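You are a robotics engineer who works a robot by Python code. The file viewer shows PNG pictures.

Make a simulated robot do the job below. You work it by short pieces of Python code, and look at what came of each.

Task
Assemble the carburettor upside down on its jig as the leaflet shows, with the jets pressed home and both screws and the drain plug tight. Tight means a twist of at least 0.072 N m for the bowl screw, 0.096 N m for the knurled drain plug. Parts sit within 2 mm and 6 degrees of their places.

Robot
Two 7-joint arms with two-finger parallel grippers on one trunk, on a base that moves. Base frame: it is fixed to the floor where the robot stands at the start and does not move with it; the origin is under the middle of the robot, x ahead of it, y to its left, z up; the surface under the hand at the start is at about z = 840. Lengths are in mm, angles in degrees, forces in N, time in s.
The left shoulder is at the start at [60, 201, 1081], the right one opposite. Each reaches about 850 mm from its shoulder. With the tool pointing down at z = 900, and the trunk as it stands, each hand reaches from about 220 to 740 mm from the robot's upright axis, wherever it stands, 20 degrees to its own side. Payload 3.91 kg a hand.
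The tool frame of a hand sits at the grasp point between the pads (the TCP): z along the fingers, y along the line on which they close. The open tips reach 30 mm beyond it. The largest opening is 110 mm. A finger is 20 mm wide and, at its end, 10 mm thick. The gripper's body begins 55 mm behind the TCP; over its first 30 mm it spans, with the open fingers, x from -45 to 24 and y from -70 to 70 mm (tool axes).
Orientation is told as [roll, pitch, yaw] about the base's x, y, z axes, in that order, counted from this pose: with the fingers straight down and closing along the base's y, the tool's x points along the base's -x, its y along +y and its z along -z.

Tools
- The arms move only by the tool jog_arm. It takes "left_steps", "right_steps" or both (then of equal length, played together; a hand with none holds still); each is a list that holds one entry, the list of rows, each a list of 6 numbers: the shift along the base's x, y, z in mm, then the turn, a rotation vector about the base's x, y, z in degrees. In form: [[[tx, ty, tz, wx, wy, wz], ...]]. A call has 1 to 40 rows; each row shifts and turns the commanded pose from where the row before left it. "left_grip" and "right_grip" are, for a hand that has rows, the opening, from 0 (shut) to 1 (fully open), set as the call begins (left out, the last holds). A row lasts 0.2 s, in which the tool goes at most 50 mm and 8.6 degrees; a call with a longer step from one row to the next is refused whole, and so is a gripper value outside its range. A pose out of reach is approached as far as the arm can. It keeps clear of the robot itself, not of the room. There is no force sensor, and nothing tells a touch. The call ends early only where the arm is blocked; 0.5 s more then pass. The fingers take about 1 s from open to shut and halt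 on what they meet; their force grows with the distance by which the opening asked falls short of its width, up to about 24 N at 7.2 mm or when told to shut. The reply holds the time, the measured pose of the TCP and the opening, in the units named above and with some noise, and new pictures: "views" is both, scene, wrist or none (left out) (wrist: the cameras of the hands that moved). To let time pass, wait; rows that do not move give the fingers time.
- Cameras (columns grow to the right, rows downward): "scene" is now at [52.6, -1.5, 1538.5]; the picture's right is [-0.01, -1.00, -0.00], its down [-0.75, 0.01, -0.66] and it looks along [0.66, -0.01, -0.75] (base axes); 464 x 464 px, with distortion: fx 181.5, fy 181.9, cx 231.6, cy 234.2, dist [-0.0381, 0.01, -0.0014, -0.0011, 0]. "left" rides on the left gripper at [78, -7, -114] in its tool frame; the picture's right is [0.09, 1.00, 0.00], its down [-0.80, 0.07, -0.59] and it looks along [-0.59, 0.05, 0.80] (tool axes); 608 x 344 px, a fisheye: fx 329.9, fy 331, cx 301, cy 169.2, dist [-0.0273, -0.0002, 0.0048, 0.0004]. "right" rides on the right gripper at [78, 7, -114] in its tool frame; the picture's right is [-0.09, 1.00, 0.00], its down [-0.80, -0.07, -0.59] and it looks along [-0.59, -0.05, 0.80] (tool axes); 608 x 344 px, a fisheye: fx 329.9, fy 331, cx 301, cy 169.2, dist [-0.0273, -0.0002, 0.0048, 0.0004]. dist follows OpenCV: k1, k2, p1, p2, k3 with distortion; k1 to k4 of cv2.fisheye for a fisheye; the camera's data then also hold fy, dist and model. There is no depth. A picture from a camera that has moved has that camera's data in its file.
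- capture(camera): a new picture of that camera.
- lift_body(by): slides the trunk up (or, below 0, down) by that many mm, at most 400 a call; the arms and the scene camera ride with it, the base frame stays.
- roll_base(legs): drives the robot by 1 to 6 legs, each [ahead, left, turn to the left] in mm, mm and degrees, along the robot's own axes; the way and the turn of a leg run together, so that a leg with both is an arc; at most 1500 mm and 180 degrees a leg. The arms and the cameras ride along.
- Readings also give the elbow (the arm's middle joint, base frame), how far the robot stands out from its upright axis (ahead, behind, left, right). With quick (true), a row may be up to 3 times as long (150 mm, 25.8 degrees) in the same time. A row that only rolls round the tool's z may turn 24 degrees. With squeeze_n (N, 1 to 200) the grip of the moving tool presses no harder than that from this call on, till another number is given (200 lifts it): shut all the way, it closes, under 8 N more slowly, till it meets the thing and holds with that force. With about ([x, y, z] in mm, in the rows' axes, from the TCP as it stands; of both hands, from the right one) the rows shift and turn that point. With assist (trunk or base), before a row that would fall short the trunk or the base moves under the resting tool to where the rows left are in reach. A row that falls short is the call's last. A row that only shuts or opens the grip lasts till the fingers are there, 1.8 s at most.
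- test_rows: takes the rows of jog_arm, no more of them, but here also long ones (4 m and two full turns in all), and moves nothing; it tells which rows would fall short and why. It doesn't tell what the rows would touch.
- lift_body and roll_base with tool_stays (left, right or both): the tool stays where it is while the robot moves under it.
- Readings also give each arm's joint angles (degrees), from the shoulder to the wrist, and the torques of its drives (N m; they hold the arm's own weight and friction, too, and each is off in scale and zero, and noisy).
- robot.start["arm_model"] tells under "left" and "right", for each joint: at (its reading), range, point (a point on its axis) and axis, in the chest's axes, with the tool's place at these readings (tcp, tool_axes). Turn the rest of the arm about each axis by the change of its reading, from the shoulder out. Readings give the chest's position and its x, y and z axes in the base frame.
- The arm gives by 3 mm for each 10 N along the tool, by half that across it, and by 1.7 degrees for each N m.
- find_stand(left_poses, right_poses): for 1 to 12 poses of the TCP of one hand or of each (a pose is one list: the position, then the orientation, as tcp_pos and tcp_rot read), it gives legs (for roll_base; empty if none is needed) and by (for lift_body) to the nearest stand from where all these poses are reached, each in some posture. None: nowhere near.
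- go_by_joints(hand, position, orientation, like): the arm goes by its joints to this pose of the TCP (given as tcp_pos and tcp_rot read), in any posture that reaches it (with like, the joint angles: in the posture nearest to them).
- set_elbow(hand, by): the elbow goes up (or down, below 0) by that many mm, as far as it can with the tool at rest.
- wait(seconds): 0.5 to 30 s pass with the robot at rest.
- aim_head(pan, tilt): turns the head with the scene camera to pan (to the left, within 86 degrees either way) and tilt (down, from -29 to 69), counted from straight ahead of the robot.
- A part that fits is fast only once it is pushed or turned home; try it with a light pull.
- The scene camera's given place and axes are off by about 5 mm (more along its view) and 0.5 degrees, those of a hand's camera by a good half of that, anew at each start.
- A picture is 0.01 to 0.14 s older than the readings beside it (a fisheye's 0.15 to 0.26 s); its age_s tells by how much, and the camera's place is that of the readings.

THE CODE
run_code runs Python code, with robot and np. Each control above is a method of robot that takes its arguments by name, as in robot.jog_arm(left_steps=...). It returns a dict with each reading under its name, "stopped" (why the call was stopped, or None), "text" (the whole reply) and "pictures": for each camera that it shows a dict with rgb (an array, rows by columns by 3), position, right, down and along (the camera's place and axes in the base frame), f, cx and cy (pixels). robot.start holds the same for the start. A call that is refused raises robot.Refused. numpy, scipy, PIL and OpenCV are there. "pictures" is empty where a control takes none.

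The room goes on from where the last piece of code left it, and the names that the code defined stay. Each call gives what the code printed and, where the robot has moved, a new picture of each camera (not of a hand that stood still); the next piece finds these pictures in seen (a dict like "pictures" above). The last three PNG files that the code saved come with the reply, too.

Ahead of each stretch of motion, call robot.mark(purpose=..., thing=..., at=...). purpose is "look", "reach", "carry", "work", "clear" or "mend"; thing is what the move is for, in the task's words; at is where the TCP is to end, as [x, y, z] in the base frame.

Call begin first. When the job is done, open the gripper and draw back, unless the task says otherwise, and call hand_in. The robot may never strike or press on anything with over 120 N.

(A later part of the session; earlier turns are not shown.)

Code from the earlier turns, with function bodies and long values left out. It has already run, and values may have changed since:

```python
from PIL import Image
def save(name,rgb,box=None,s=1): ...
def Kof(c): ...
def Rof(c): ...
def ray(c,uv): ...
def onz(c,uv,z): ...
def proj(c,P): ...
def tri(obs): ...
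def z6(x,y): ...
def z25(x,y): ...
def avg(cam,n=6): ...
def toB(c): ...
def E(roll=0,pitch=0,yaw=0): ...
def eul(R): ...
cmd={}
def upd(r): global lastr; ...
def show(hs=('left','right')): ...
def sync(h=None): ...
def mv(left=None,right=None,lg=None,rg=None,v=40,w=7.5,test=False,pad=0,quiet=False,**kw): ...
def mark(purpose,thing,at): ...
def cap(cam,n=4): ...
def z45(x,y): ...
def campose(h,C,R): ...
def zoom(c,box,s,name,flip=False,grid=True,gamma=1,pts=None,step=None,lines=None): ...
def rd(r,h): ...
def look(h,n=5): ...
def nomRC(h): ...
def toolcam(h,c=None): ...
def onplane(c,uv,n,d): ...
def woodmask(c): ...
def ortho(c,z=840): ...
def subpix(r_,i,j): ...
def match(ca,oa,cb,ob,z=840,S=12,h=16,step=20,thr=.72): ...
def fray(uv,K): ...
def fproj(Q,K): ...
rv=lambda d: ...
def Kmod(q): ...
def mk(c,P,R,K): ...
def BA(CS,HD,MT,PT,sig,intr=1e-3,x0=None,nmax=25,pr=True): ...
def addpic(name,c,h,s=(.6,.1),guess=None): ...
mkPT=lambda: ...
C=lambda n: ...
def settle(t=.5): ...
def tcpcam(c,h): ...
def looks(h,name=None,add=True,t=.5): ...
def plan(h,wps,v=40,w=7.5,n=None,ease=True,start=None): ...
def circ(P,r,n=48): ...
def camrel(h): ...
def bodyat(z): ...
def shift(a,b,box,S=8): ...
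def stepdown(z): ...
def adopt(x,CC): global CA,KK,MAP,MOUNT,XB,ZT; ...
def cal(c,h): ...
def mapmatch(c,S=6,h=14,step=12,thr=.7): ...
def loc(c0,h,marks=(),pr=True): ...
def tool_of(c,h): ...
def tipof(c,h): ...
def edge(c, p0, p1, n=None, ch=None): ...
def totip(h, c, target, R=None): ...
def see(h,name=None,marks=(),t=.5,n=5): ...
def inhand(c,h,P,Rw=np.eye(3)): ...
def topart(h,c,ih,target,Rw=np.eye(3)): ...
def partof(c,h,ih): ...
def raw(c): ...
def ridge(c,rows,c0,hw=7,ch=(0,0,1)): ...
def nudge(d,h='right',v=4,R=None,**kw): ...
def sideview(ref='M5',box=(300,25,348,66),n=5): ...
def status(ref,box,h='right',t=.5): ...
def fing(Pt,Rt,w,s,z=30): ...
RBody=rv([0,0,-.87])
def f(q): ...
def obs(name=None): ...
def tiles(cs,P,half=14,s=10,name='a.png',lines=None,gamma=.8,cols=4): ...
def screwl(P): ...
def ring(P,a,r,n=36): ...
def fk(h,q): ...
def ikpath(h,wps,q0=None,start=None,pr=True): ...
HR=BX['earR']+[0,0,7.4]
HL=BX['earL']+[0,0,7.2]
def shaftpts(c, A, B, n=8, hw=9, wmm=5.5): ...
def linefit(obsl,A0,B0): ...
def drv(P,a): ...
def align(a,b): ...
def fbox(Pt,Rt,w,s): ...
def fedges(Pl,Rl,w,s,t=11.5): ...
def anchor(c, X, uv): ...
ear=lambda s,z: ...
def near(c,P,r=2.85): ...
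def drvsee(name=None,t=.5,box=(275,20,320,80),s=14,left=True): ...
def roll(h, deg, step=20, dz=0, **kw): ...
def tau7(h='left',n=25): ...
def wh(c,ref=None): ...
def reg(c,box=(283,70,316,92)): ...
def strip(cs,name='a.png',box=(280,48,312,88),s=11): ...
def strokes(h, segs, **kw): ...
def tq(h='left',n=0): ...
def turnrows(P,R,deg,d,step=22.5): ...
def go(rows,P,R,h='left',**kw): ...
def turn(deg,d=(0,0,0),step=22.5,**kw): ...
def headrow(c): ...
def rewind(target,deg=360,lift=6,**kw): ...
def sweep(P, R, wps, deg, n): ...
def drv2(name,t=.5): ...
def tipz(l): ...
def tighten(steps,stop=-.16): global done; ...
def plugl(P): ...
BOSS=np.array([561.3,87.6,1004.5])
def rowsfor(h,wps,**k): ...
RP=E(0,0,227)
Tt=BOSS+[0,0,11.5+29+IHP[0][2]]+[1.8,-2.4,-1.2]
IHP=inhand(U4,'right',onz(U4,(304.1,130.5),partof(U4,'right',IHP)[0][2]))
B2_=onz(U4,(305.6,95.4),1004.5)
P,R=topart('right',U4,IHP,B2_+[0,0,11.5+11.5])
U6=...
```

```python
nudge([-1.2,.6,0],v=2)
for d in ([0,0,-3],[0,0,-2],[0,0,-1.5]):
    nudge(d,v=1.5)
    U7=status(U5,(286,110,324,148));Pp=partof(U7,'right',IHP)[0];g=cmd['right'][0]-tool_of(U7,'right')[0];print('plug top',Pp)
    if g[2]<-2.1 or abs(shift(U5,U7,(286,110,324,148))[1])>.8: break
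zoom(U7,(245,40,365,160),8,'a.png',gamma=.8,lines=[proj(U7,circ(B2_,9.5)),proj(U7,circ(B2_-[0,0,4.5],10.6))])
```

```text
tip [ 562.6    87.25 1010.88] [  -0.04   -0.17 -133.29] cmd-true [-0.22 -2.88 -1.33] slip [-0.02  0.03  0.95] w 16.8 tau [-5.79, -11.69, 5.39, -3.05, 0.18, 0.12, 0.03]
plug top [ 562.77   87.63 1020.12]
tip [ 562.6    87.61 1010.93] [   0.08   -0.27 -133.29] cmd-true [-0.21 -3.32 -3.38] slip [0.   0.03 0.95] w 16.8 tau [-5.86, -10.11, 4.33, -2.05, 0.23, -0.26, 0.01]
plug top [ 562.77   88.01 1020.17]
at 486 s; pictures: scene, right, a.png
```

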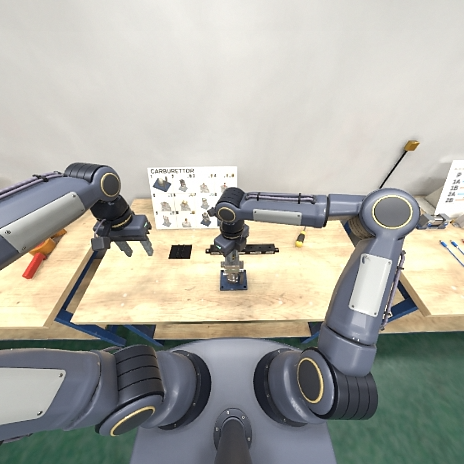

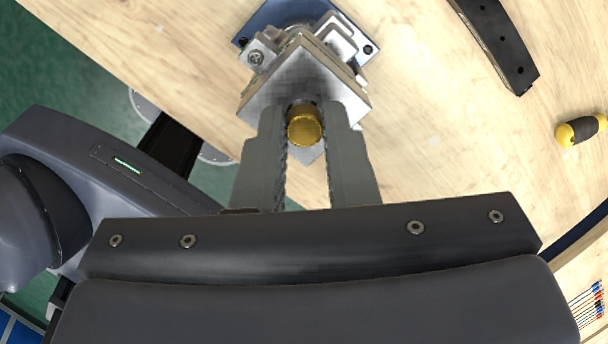

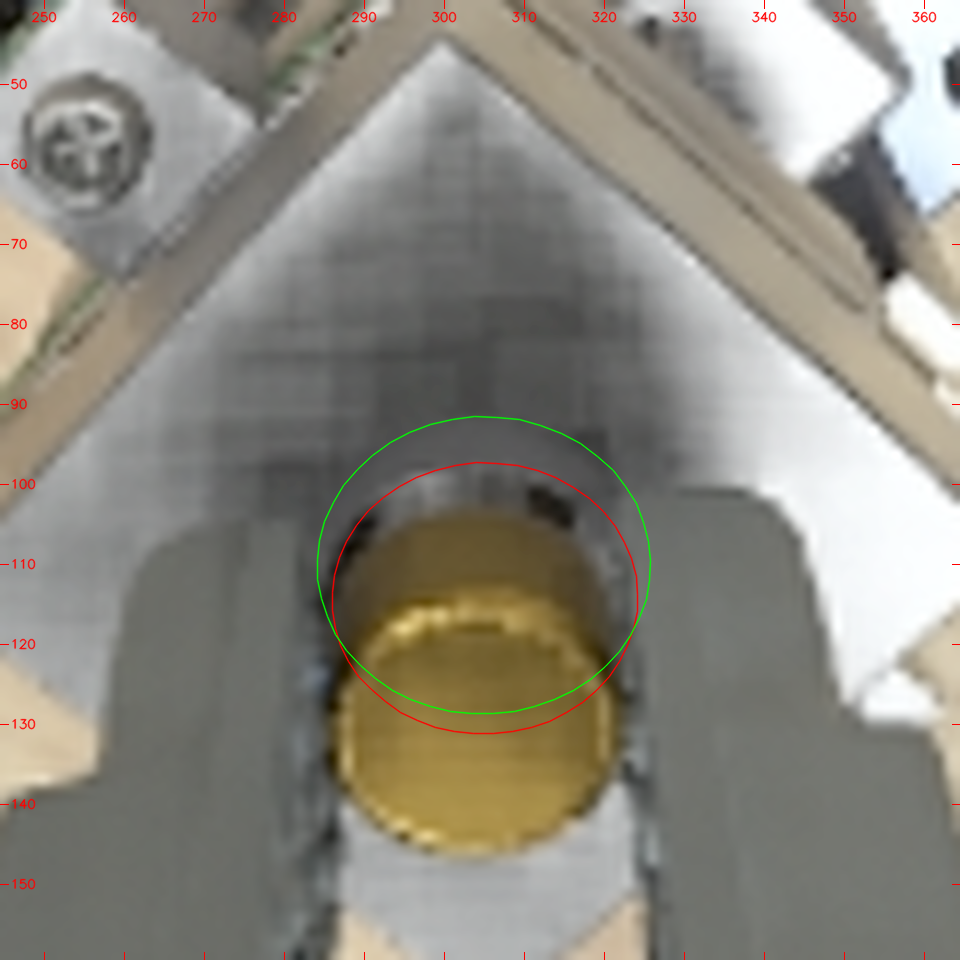

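```python
print(cmd['right'][0]);PS=cmd['right']
strokes('right',[(60,[.3,0,0],6),(300,[.4,0,-.3],15)]);t=tq('right')
U8=status(U5,(286,110,324,148));print(partof(U8,'right',IHP)[0],t,lastr['right_joint angles'])
zoom(U8,(245,40,365,160),8,'a.png',gamma=.8,lines=[proj(U8,circ(B2_,9.5)),proj(U8,circ(B2_-[0,0,4.5],10.6))])
```

```text
[ 562.45   84.42 1037.55]
tip [ 562.61   87.26 1009.64] [  -0.06   -0.26 -133.35] cmd-true [ 0.43 -2.92 -2.39] slip [-0.1   0.01  0.93] w 16.8 tau [-4.6, -8.88, 1.59, -4.73, 0.21, -0.07, 0.05]
[ 562.8    87.64 1018.88] [0.06] [-48.5, 33.5, -18.5, 97.6, -7.9, 61.4, 169.0]
at 491 s; pictures: scene, a.png
```

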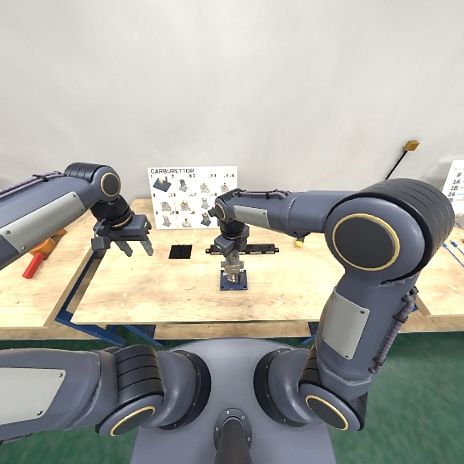

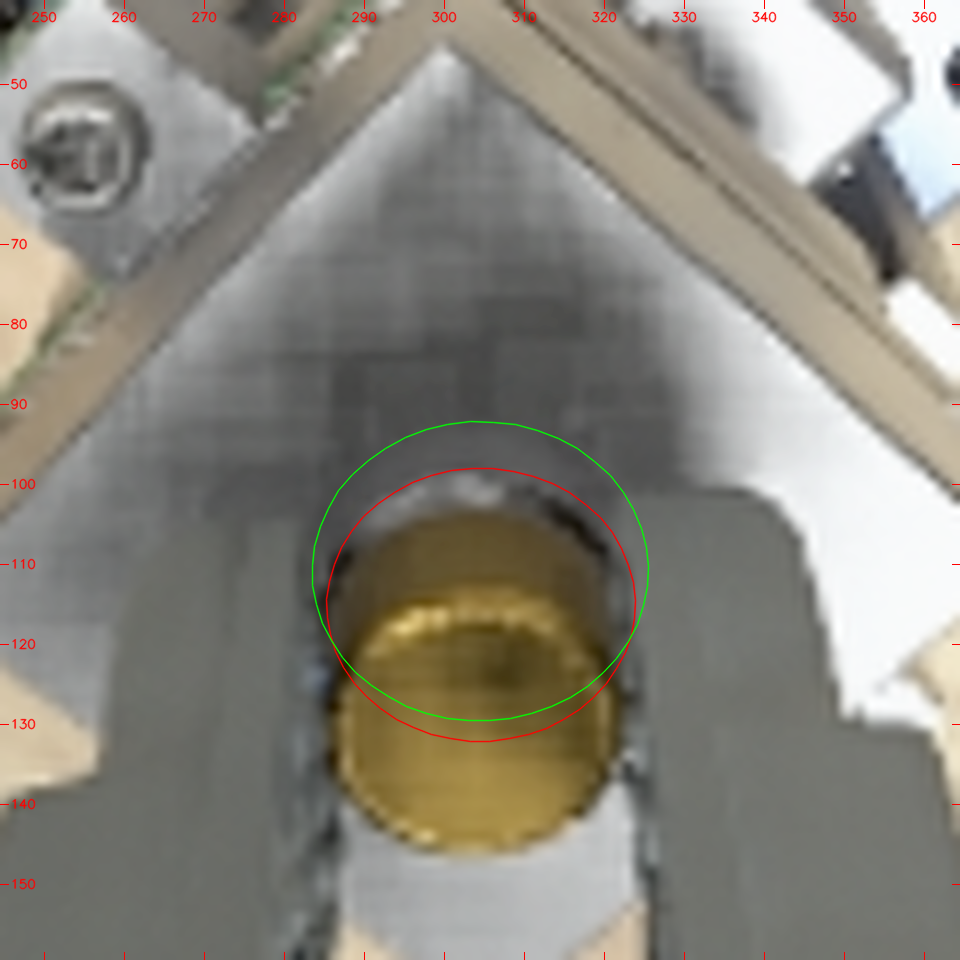

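```python
def regrip(back,d=(0,0,0),sq=20):
    nudge([0,0,0],rg=27)
    strokes('right',[(-back,d,int(np.ceil(back/24)))])
def plugpic(c,name='a.png'):
    zoom(c,(265,80,345,160),10,name,gamma=.8,lines=[proj(c,circ(B2_,9.5))])
regrip(360,[-.2,0,1.3])
see('right','U9');print(cmd['right'][0]-tool_of(U9,'right')[0],lastr['right_joint angles'],shift(U8,U9,(290,112,320,148)))
plugpic(U9)
```

```text
loc right 455 d [ 1.71  2.5   0.47  0.12  0.05 -0.03] sd [0.1  0.07 0.05 0.01 0.02 0.01] rms 0.19
right tip [ 562.51   87.34 1010.18] [  -0.18   -0.37 -133.1 ] w 26.8
[ 0.24 -3.   -1.63] [2.7, 45.4, 56.3, 97.5, -50.1, 80.0, -157.4] [0.15 0.12 0.83]
at 496 s; pictures: scene, right, a.png
```

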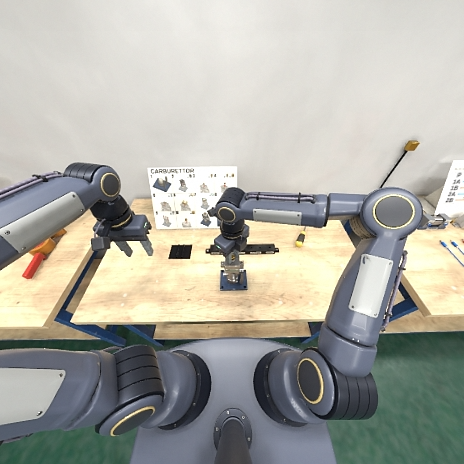

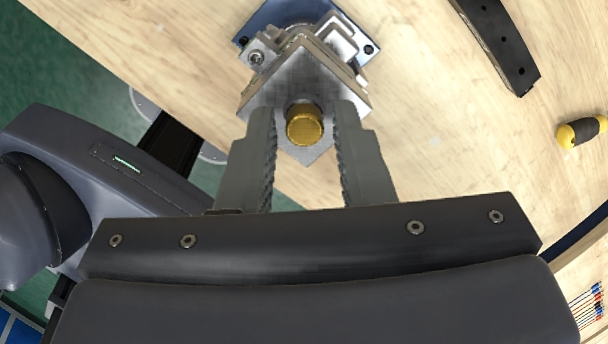

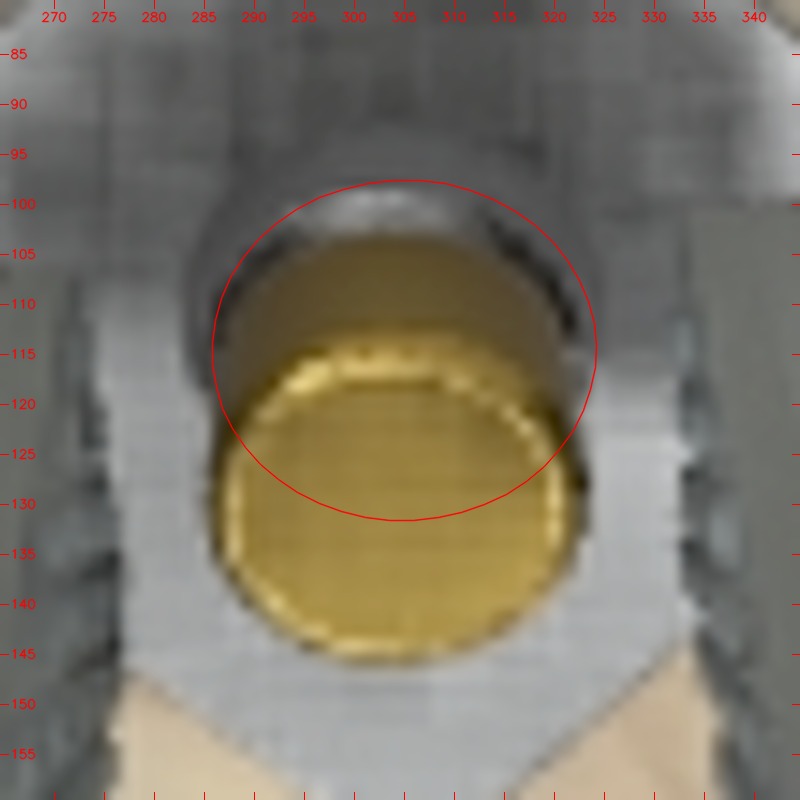

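```python
nudge([0,0,0],rg=0,squeeze_n=200)
strokes('right',[(355,[.2,0,-1.7],17)]);t=tq('right')
U10=status(U8,(290,112,320,148));print(tipof(U10,'right'),t,lastr['right_joint angles'][6])
regrip(355,[-.2,0,.3])
nudge([0,0,0],rg=0)
U11=status(U8,(290,112,320,148))
strokes('right',[(355,[.2,0,-1.5],17)]);t=tq('right',1)
U12=status(U11,(290,112,320,148),t=0);print(t,lastr['right_joint angles'][6])
plugpic(U12)
```

```text
tip [ 562.58   88.12 1009.53] [   0.16   -0.33 -128.45] cmd-true [ 0.53 -3.89 -2.69] slip [0.85 0.3  0.92] w 16.9 tau [-5.25, -8.29, 2.37, -3.76, 0.69, 0.02, -0.01]
[ 562.58   88.12 1009.53] [0.09] 164.1
tip [ 562.54   86.27 1008.37] [  -0.14   -0.45 -133.11] cmd-true [ 0.19 -1.97 -1.22] slip [-0.14 -0.95  0.95] w 16.7 tau [-5.57, -12.25, 5.59, -3.41, 0.07, 0.01, 0.02]
tip [ 563.22   87.07 1007.05] [  -0.03   -0.32 -128.11] cmd-true [-0.19 -2.77 -1.41] slip [0.15 0.88 0.92] w 16.2 tau [-4.18, -9.57, 1.34, -4.29, 0.2, -0.09, 0.05]
[0.04, 0.05] 163.5
at 511 s; pictures: scene, right, a.png
```

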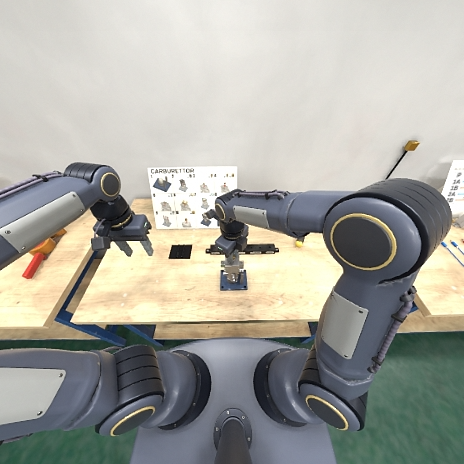

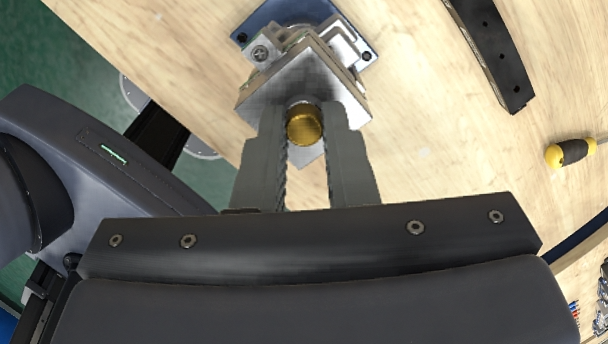

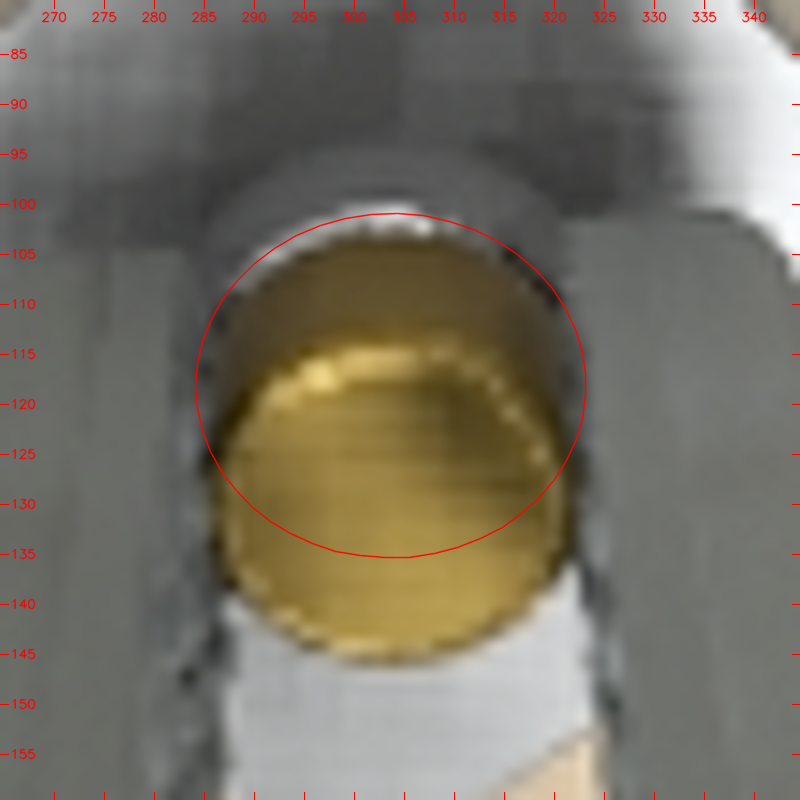

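```python
regrip(300,[-.2,0,.5])
t0=tq('right',3);print('zero',t0)
nudge([0,0,0],rg=0)
U13=status(U12,(290,112,320,148));done=0;hist=[]
for d in [50,30,30,25,25,20,20,20,20,20]:
    strokes('right',[(d,[0,0,-1.25*d/360],int(np.ceil(d/12)))]);done+=d
    t=tq('right',1);hist.append(np.mean(t));r_=look('right',1)
    print(done,t,'J7',lastr['right_joint angles'][6],'w',lastr['right_gripper_width'],'J4',lastr['right_joint torques'][3],shift(U13,r_,(290,112,320,148)))
    if hist[-1]>.2 or (len(hist)>2 and min(hist[-3:])>.12): break
U14=status(U13,(290,112,320,148),t=0)
plugpic(U14)
```

```text
zero [0.03, 0.06, 0.04, 0.02]
tip [ 562.23   86.14 1007.14] [  0.16  -0.5  171.97] cmd-true [ 0.45 -1.76 -0.99] slip [ 0.58 -0.96  0.84] w 16.4 tau [-5.41, -11.88, 4.81, -3.67, 0.06, 0.11, 0.02]
50 [0.08, 0.1] J7 -61.9 w 16.4 J4 -3.74 [1.68 0.39 0.78]
80 [0.1, 0.07] J7 -34.6 w 16.4 J4 -3.74 [0.38 0.05 0.87]
110 [0.11, 0.05] J7 -7.3 w 16.4 J4 -4.38 [-2.8   5.02  0.77]
135 [0.11, 0.02] J7 15.1 w 16.6 J4 -4.79 [0.48 3.84 0.77]
160 [0.11, 0.04] J7 37.4 w 16.7 J4 -4.87 [0.9  5.04 0.81]
180 [0.22, 0.15] J7 56.1 w 16.6 J4 -4.32 [-0.09  5.04  0.71]
200 [0.09, 0.02] J7 74.1 w 16.1 J4 -3.66 [0.14 6.41 0.79]
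220 [0.16, 0.08] J7 92.1 w 16.6 J4 -4.82 [1.1  6.62 0.85]
240 [0.29, 0.06] J7 110.1 w 16.6 J4 -4.93 [ 1.  8. -1.]
260 [0.13, 0.07] J7 128.0 w 16.2 J4 -4.52 [-1. -8. -1.]
tip [ 562.83   87.51 1006.93] [  0.04  -0.09 -88.14] cmd-true [ 0.15 -3.13 -1.69] slip [-1. -8. -1.] w 16.2 tau [-4.33, -9.39, 1.59, -4.52, -0.04, 0.13, 0.07]
at 532 s; pictures: scene, right, a.png
```

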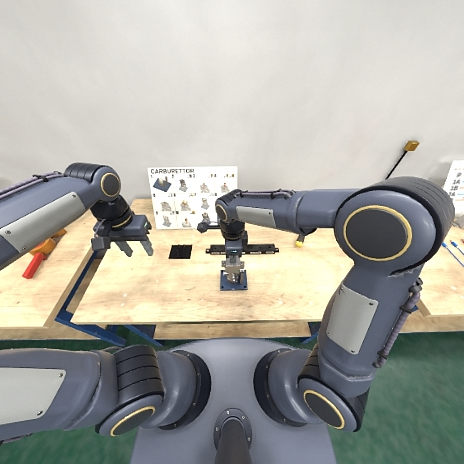

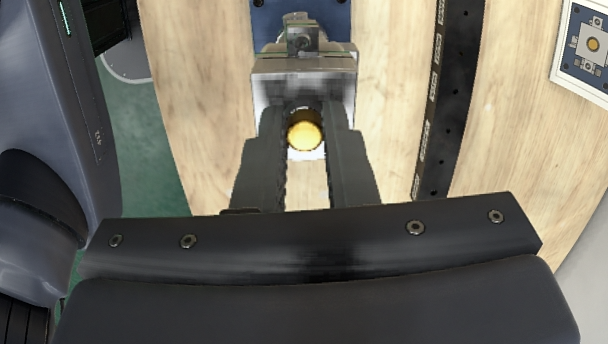

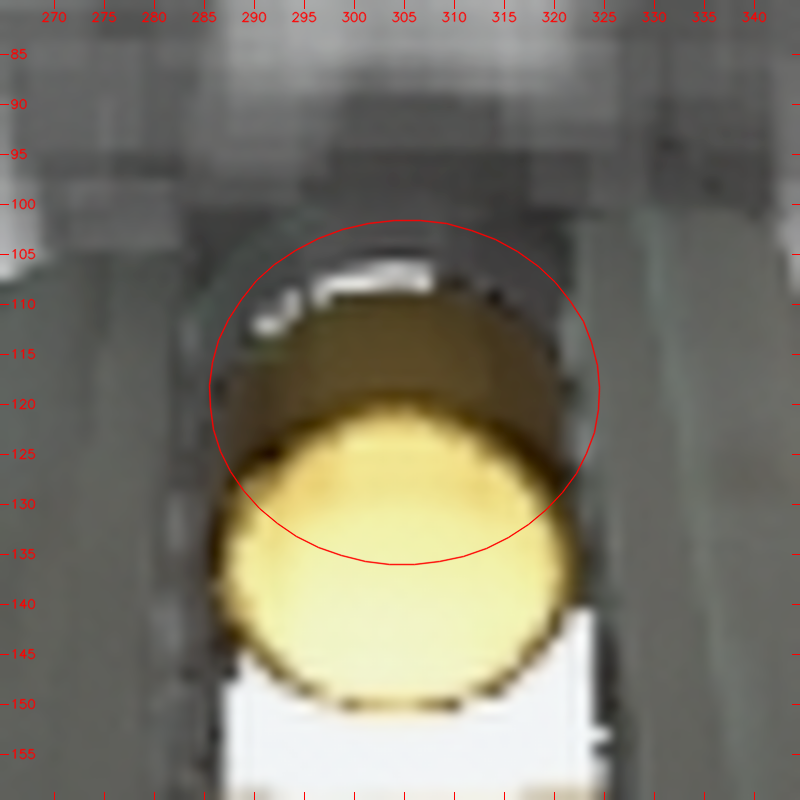

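```python
P,R=cmd['right']
mark('clear','drain plug',P+[0,0,45])
nudge([0,0,0],rg=40)
mv(right=[(P+[0,0,45],R)],v=15,rg=70,quiet=True)
see('right','U15')
bowl=np.array([[561,87.65,1000]])+np.array([[25,25,0],[25,-25,0],[-25,-25,0],[-25,25,0],[25,25,0]])@RBody.T
zoom(U15,(235,0,375,150),7,'a.png',gamma=.8,lines=[proj(U15,bowl),proj(U15,circ([561.2,87.6,1016],8)),proj(U15,circ(HL+[0,0,3],3.5))])
```

```text
loc right 405 d [ 1.22  2.02 -0.44  0.08  0.02  0.02] sd [0.1  0.14 0.1  0.02 0.01 0.01] rms 0.15
right tip [ 562.2    86.61 1051.36] [ -0.1   -0.15 -88.15] w 70.2
at 535 s; pictures: scene, right, a.png
```

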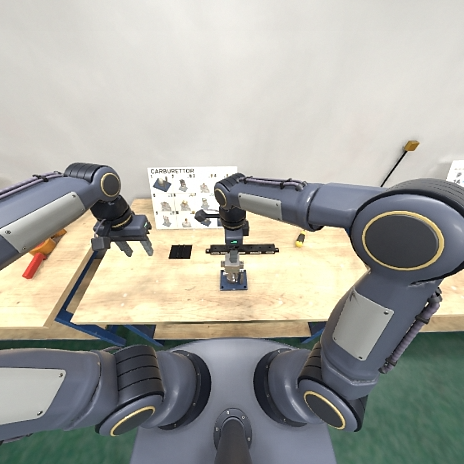

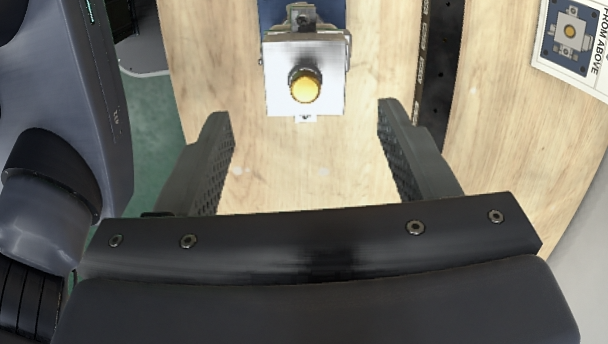

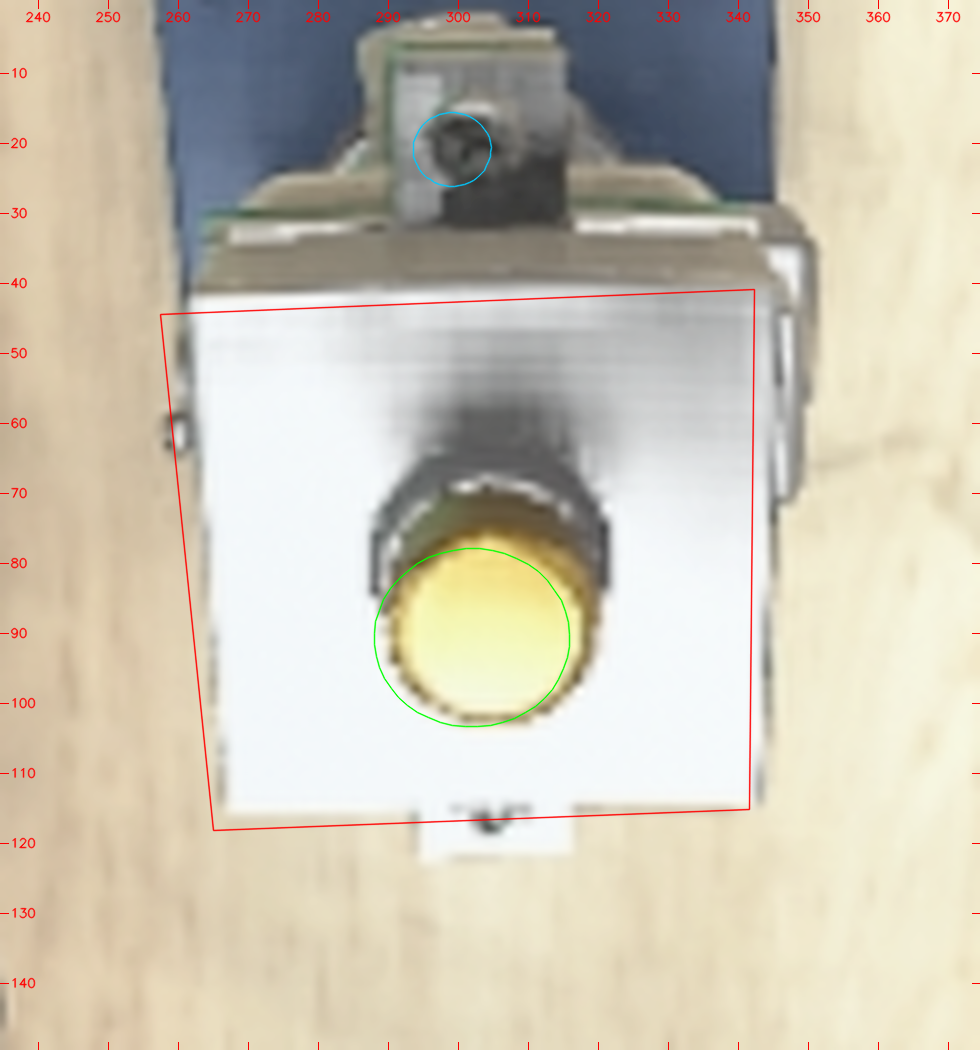

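```python
U15b=loc(look('right',12),'right')
Image.fromarray(np.hstack([zoom(U15b,(280,0,325,45),15,None,gamma=.7),zoom(U14,(280,8,325,65),15,None,gamma=.7)[:675]])).save('a.png')
Image.fromarray(np.hstack([zoom(k,(240,10,360,115),6,None,gamma=.8) for k in (K2[0],K28[0])])).save('b.png')
Image.fromarray(np.hstack([zoom(k,(235,15,325,105),8,None,gamma=.8) for k in (U4,U12)])).save('c.png')
```

```text
loc right 402 d [ 1.22  2.04 -0.45  0.08  0.02  0.02] sd [0.1  0.14 0.1  0.02 0.01 0.01] rms 0.15
at 535 s; pictures: a.png, b.png, c.png
```

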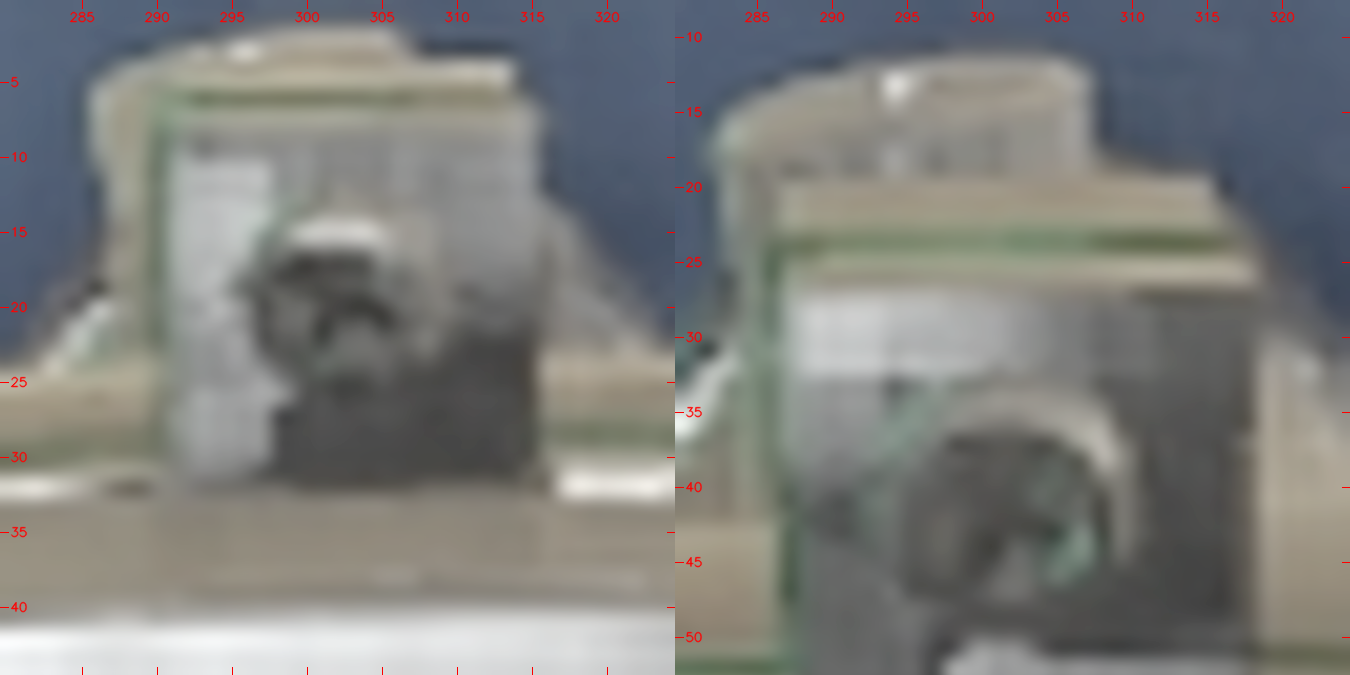

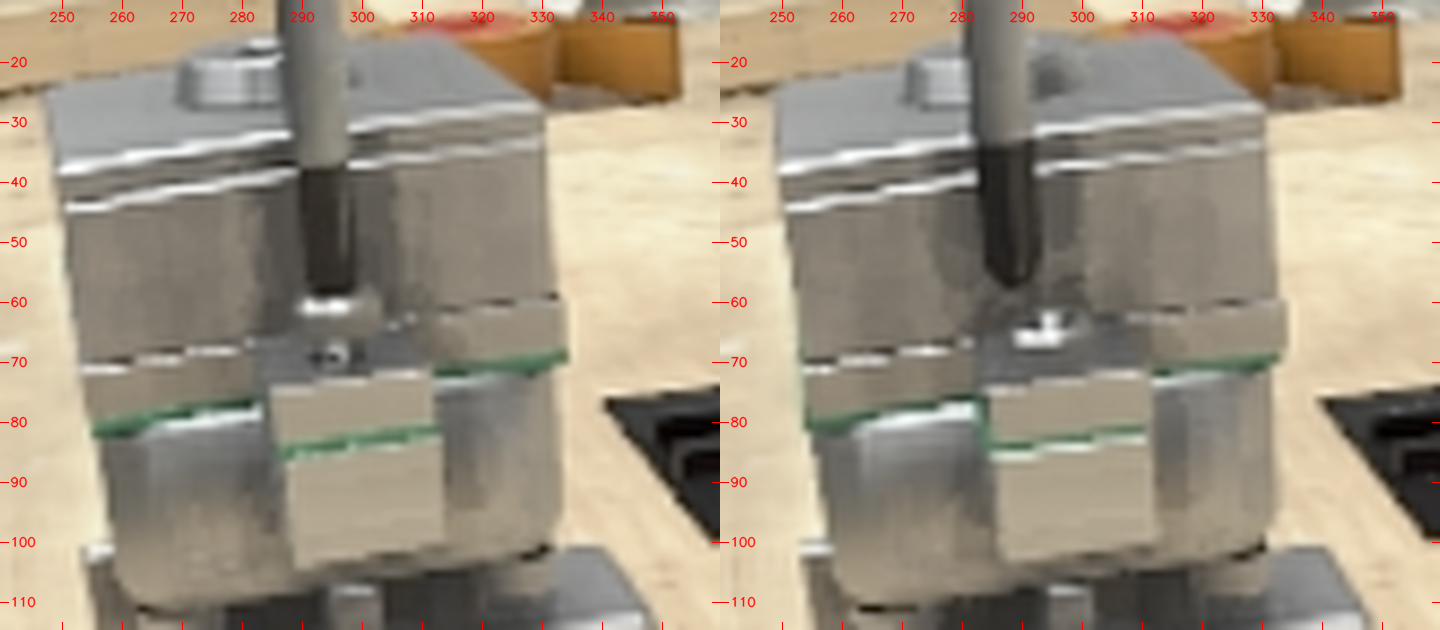

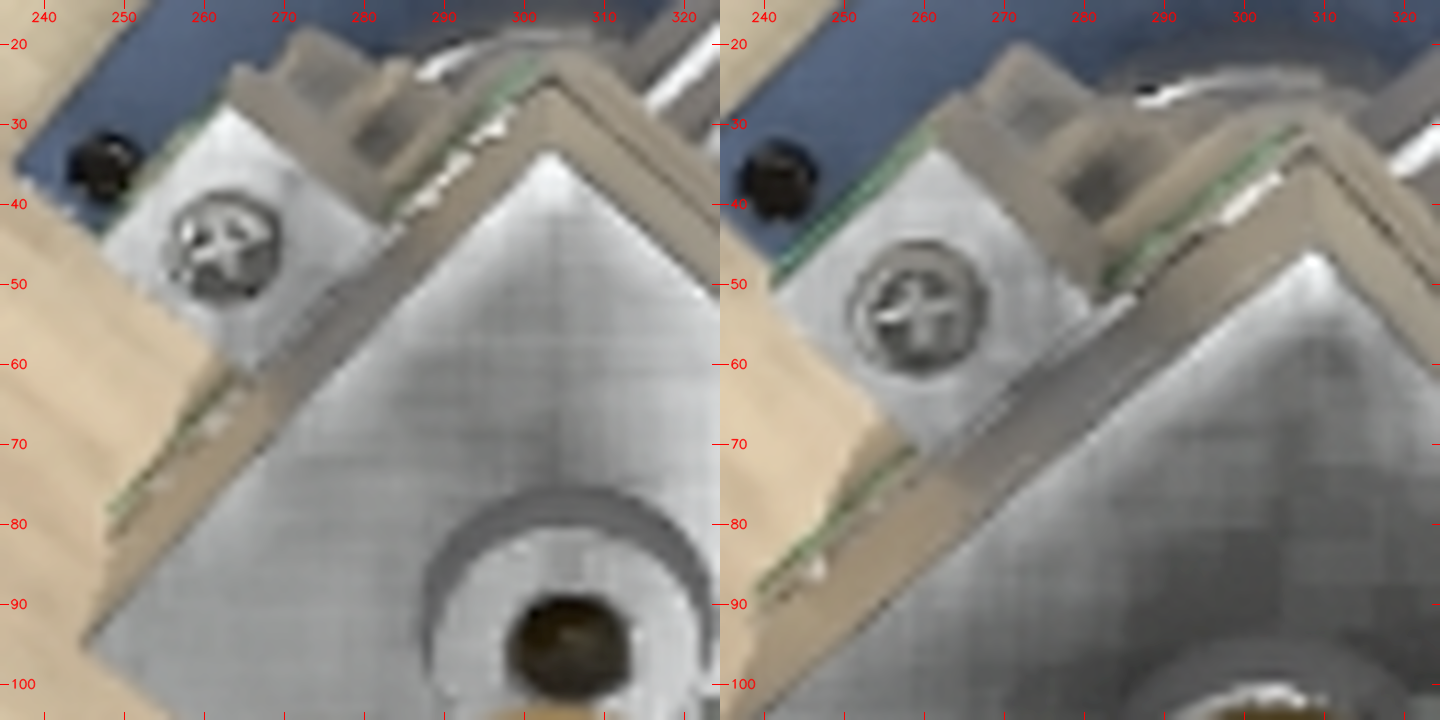

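```python
P,R=cmd['right']
mark('clear','carburettor',[520,-170,1140])
mv(right=[(P+[-5,-40,35],E(0,0,-72)),([520,-170,1140],E(0,0,0))],rg=90,v=30,w=8)
see('right','Z1',n=8);see('left','Z2',t=0,n=8)
Ls=[bowl,circ([561.2,87.6,1016],8),circ(HL+[0,0,3],3.5),circ(HR+[0,0,3],3.5)]
ims=[]
for k in (Z1,Z2):
    q=proj(k,[561,87,940]);b=(q[0]-75,q[1]-55,q[0]+75,q[1]+55);im=zoom(k,b,5,None,gamma=.8,lines=[proj(k,l) for l in Ls]);T=np.zeros((560,760,3),np.uint8);T[:im.shape[0],:im.shape[1]]=im;ims.append(T)
Image.fromarray(np.hstack(ims)).save('a.png')
sc=cap('scene');zoom(sc,(130,150,350,330),5,'b.png',grid=False)
```

```text
t 538.4 stopped None base [175.2, 62.5, -12.5] chest [173.1, 63.8, 1081.0]
right [ 517.95 -168.32 1139.9 ] [ 0.3 -0.1 -0.4] w 90.4 | err [-2.05  1.68 -0.1 ] [ 0.3 -0.1 -0.4]
   q [-17.9, 0.3, -11.3, 102.4, -19.9, 80.2, 10.0] tau [-3.94, -3.72, 3.26, -5.42, 0.26, 0.06, 0.04]
loc right 835 d [-0.31  3.56  0.33  0.11 -0.08  0.08] sd [0.07 0.06 0.04 0.01 0.01 0.  ] rms 0.12
right tip [ 518.13 -163.92 1111.26] [ 0.35 -0.07 -0.17] w 90.4
loc left 740 d [ 0.63  2.26  0.55  0.08  0.05 -0.  ] sd [0.09 0.06 0.05 0.01 0.01 0.  ] rms 0.18
left tip [ 515.37  349.41 1112.91] [-0.13 -0.2  -0.  ] w 49.5
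at 539 s; pictures: scene, right, a.png, b.png
```

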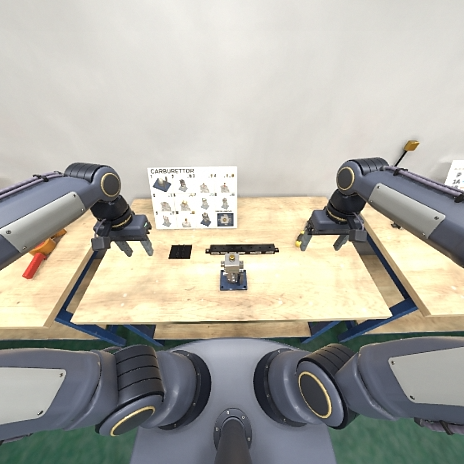

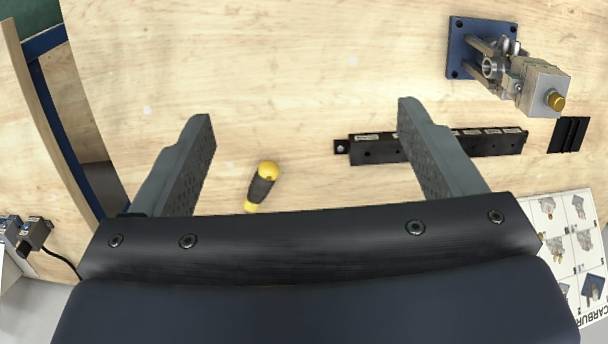

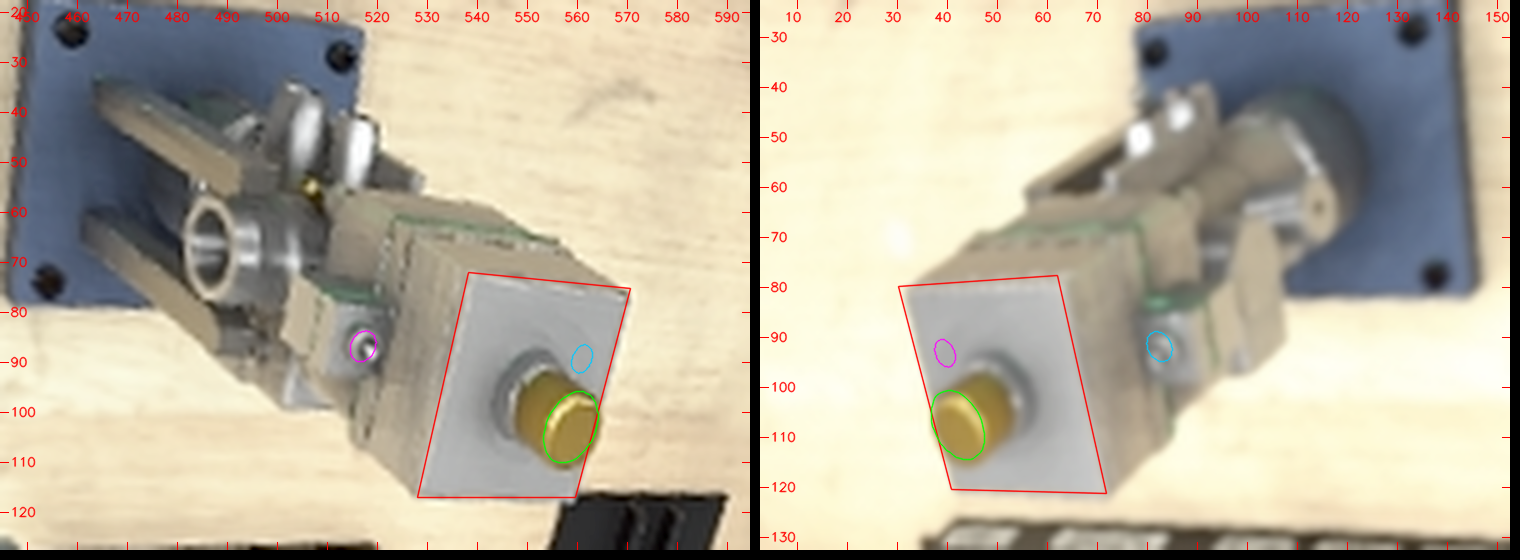

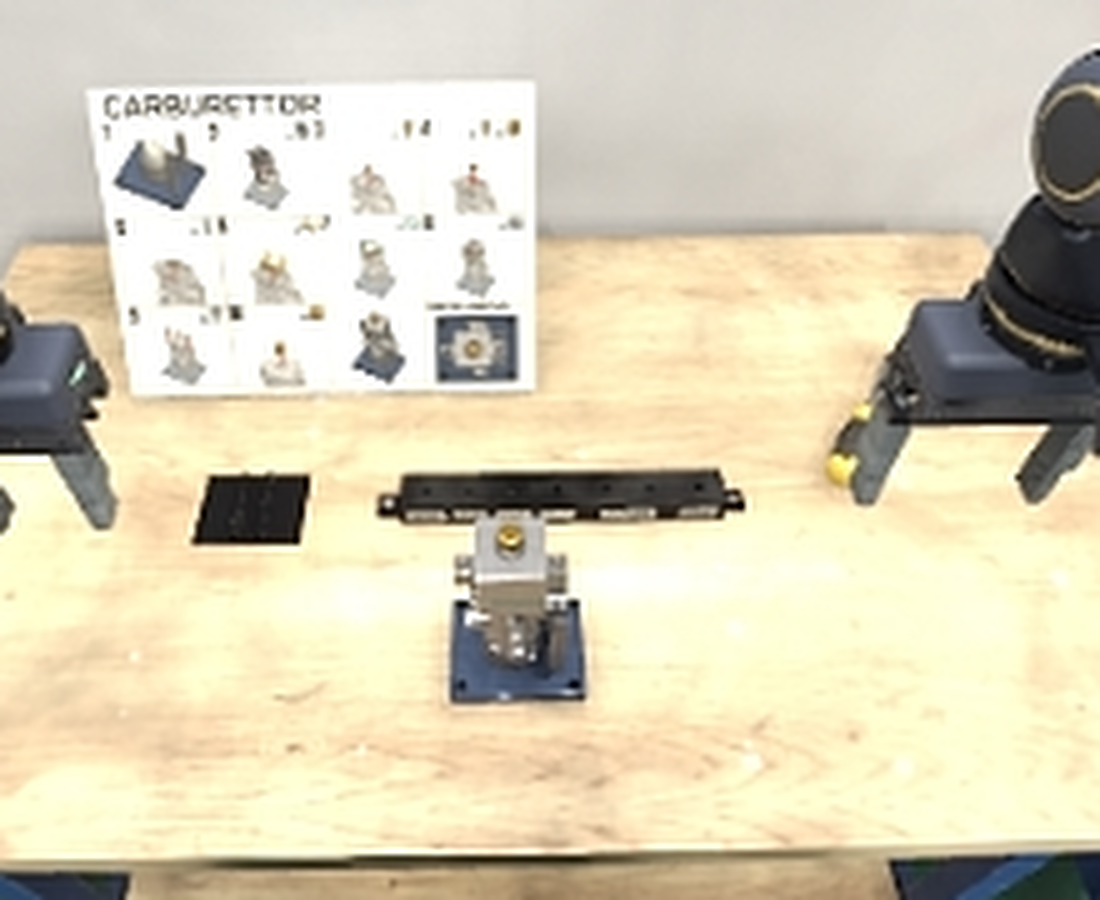

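Request:
hand_in()

```text
Handed in.
```

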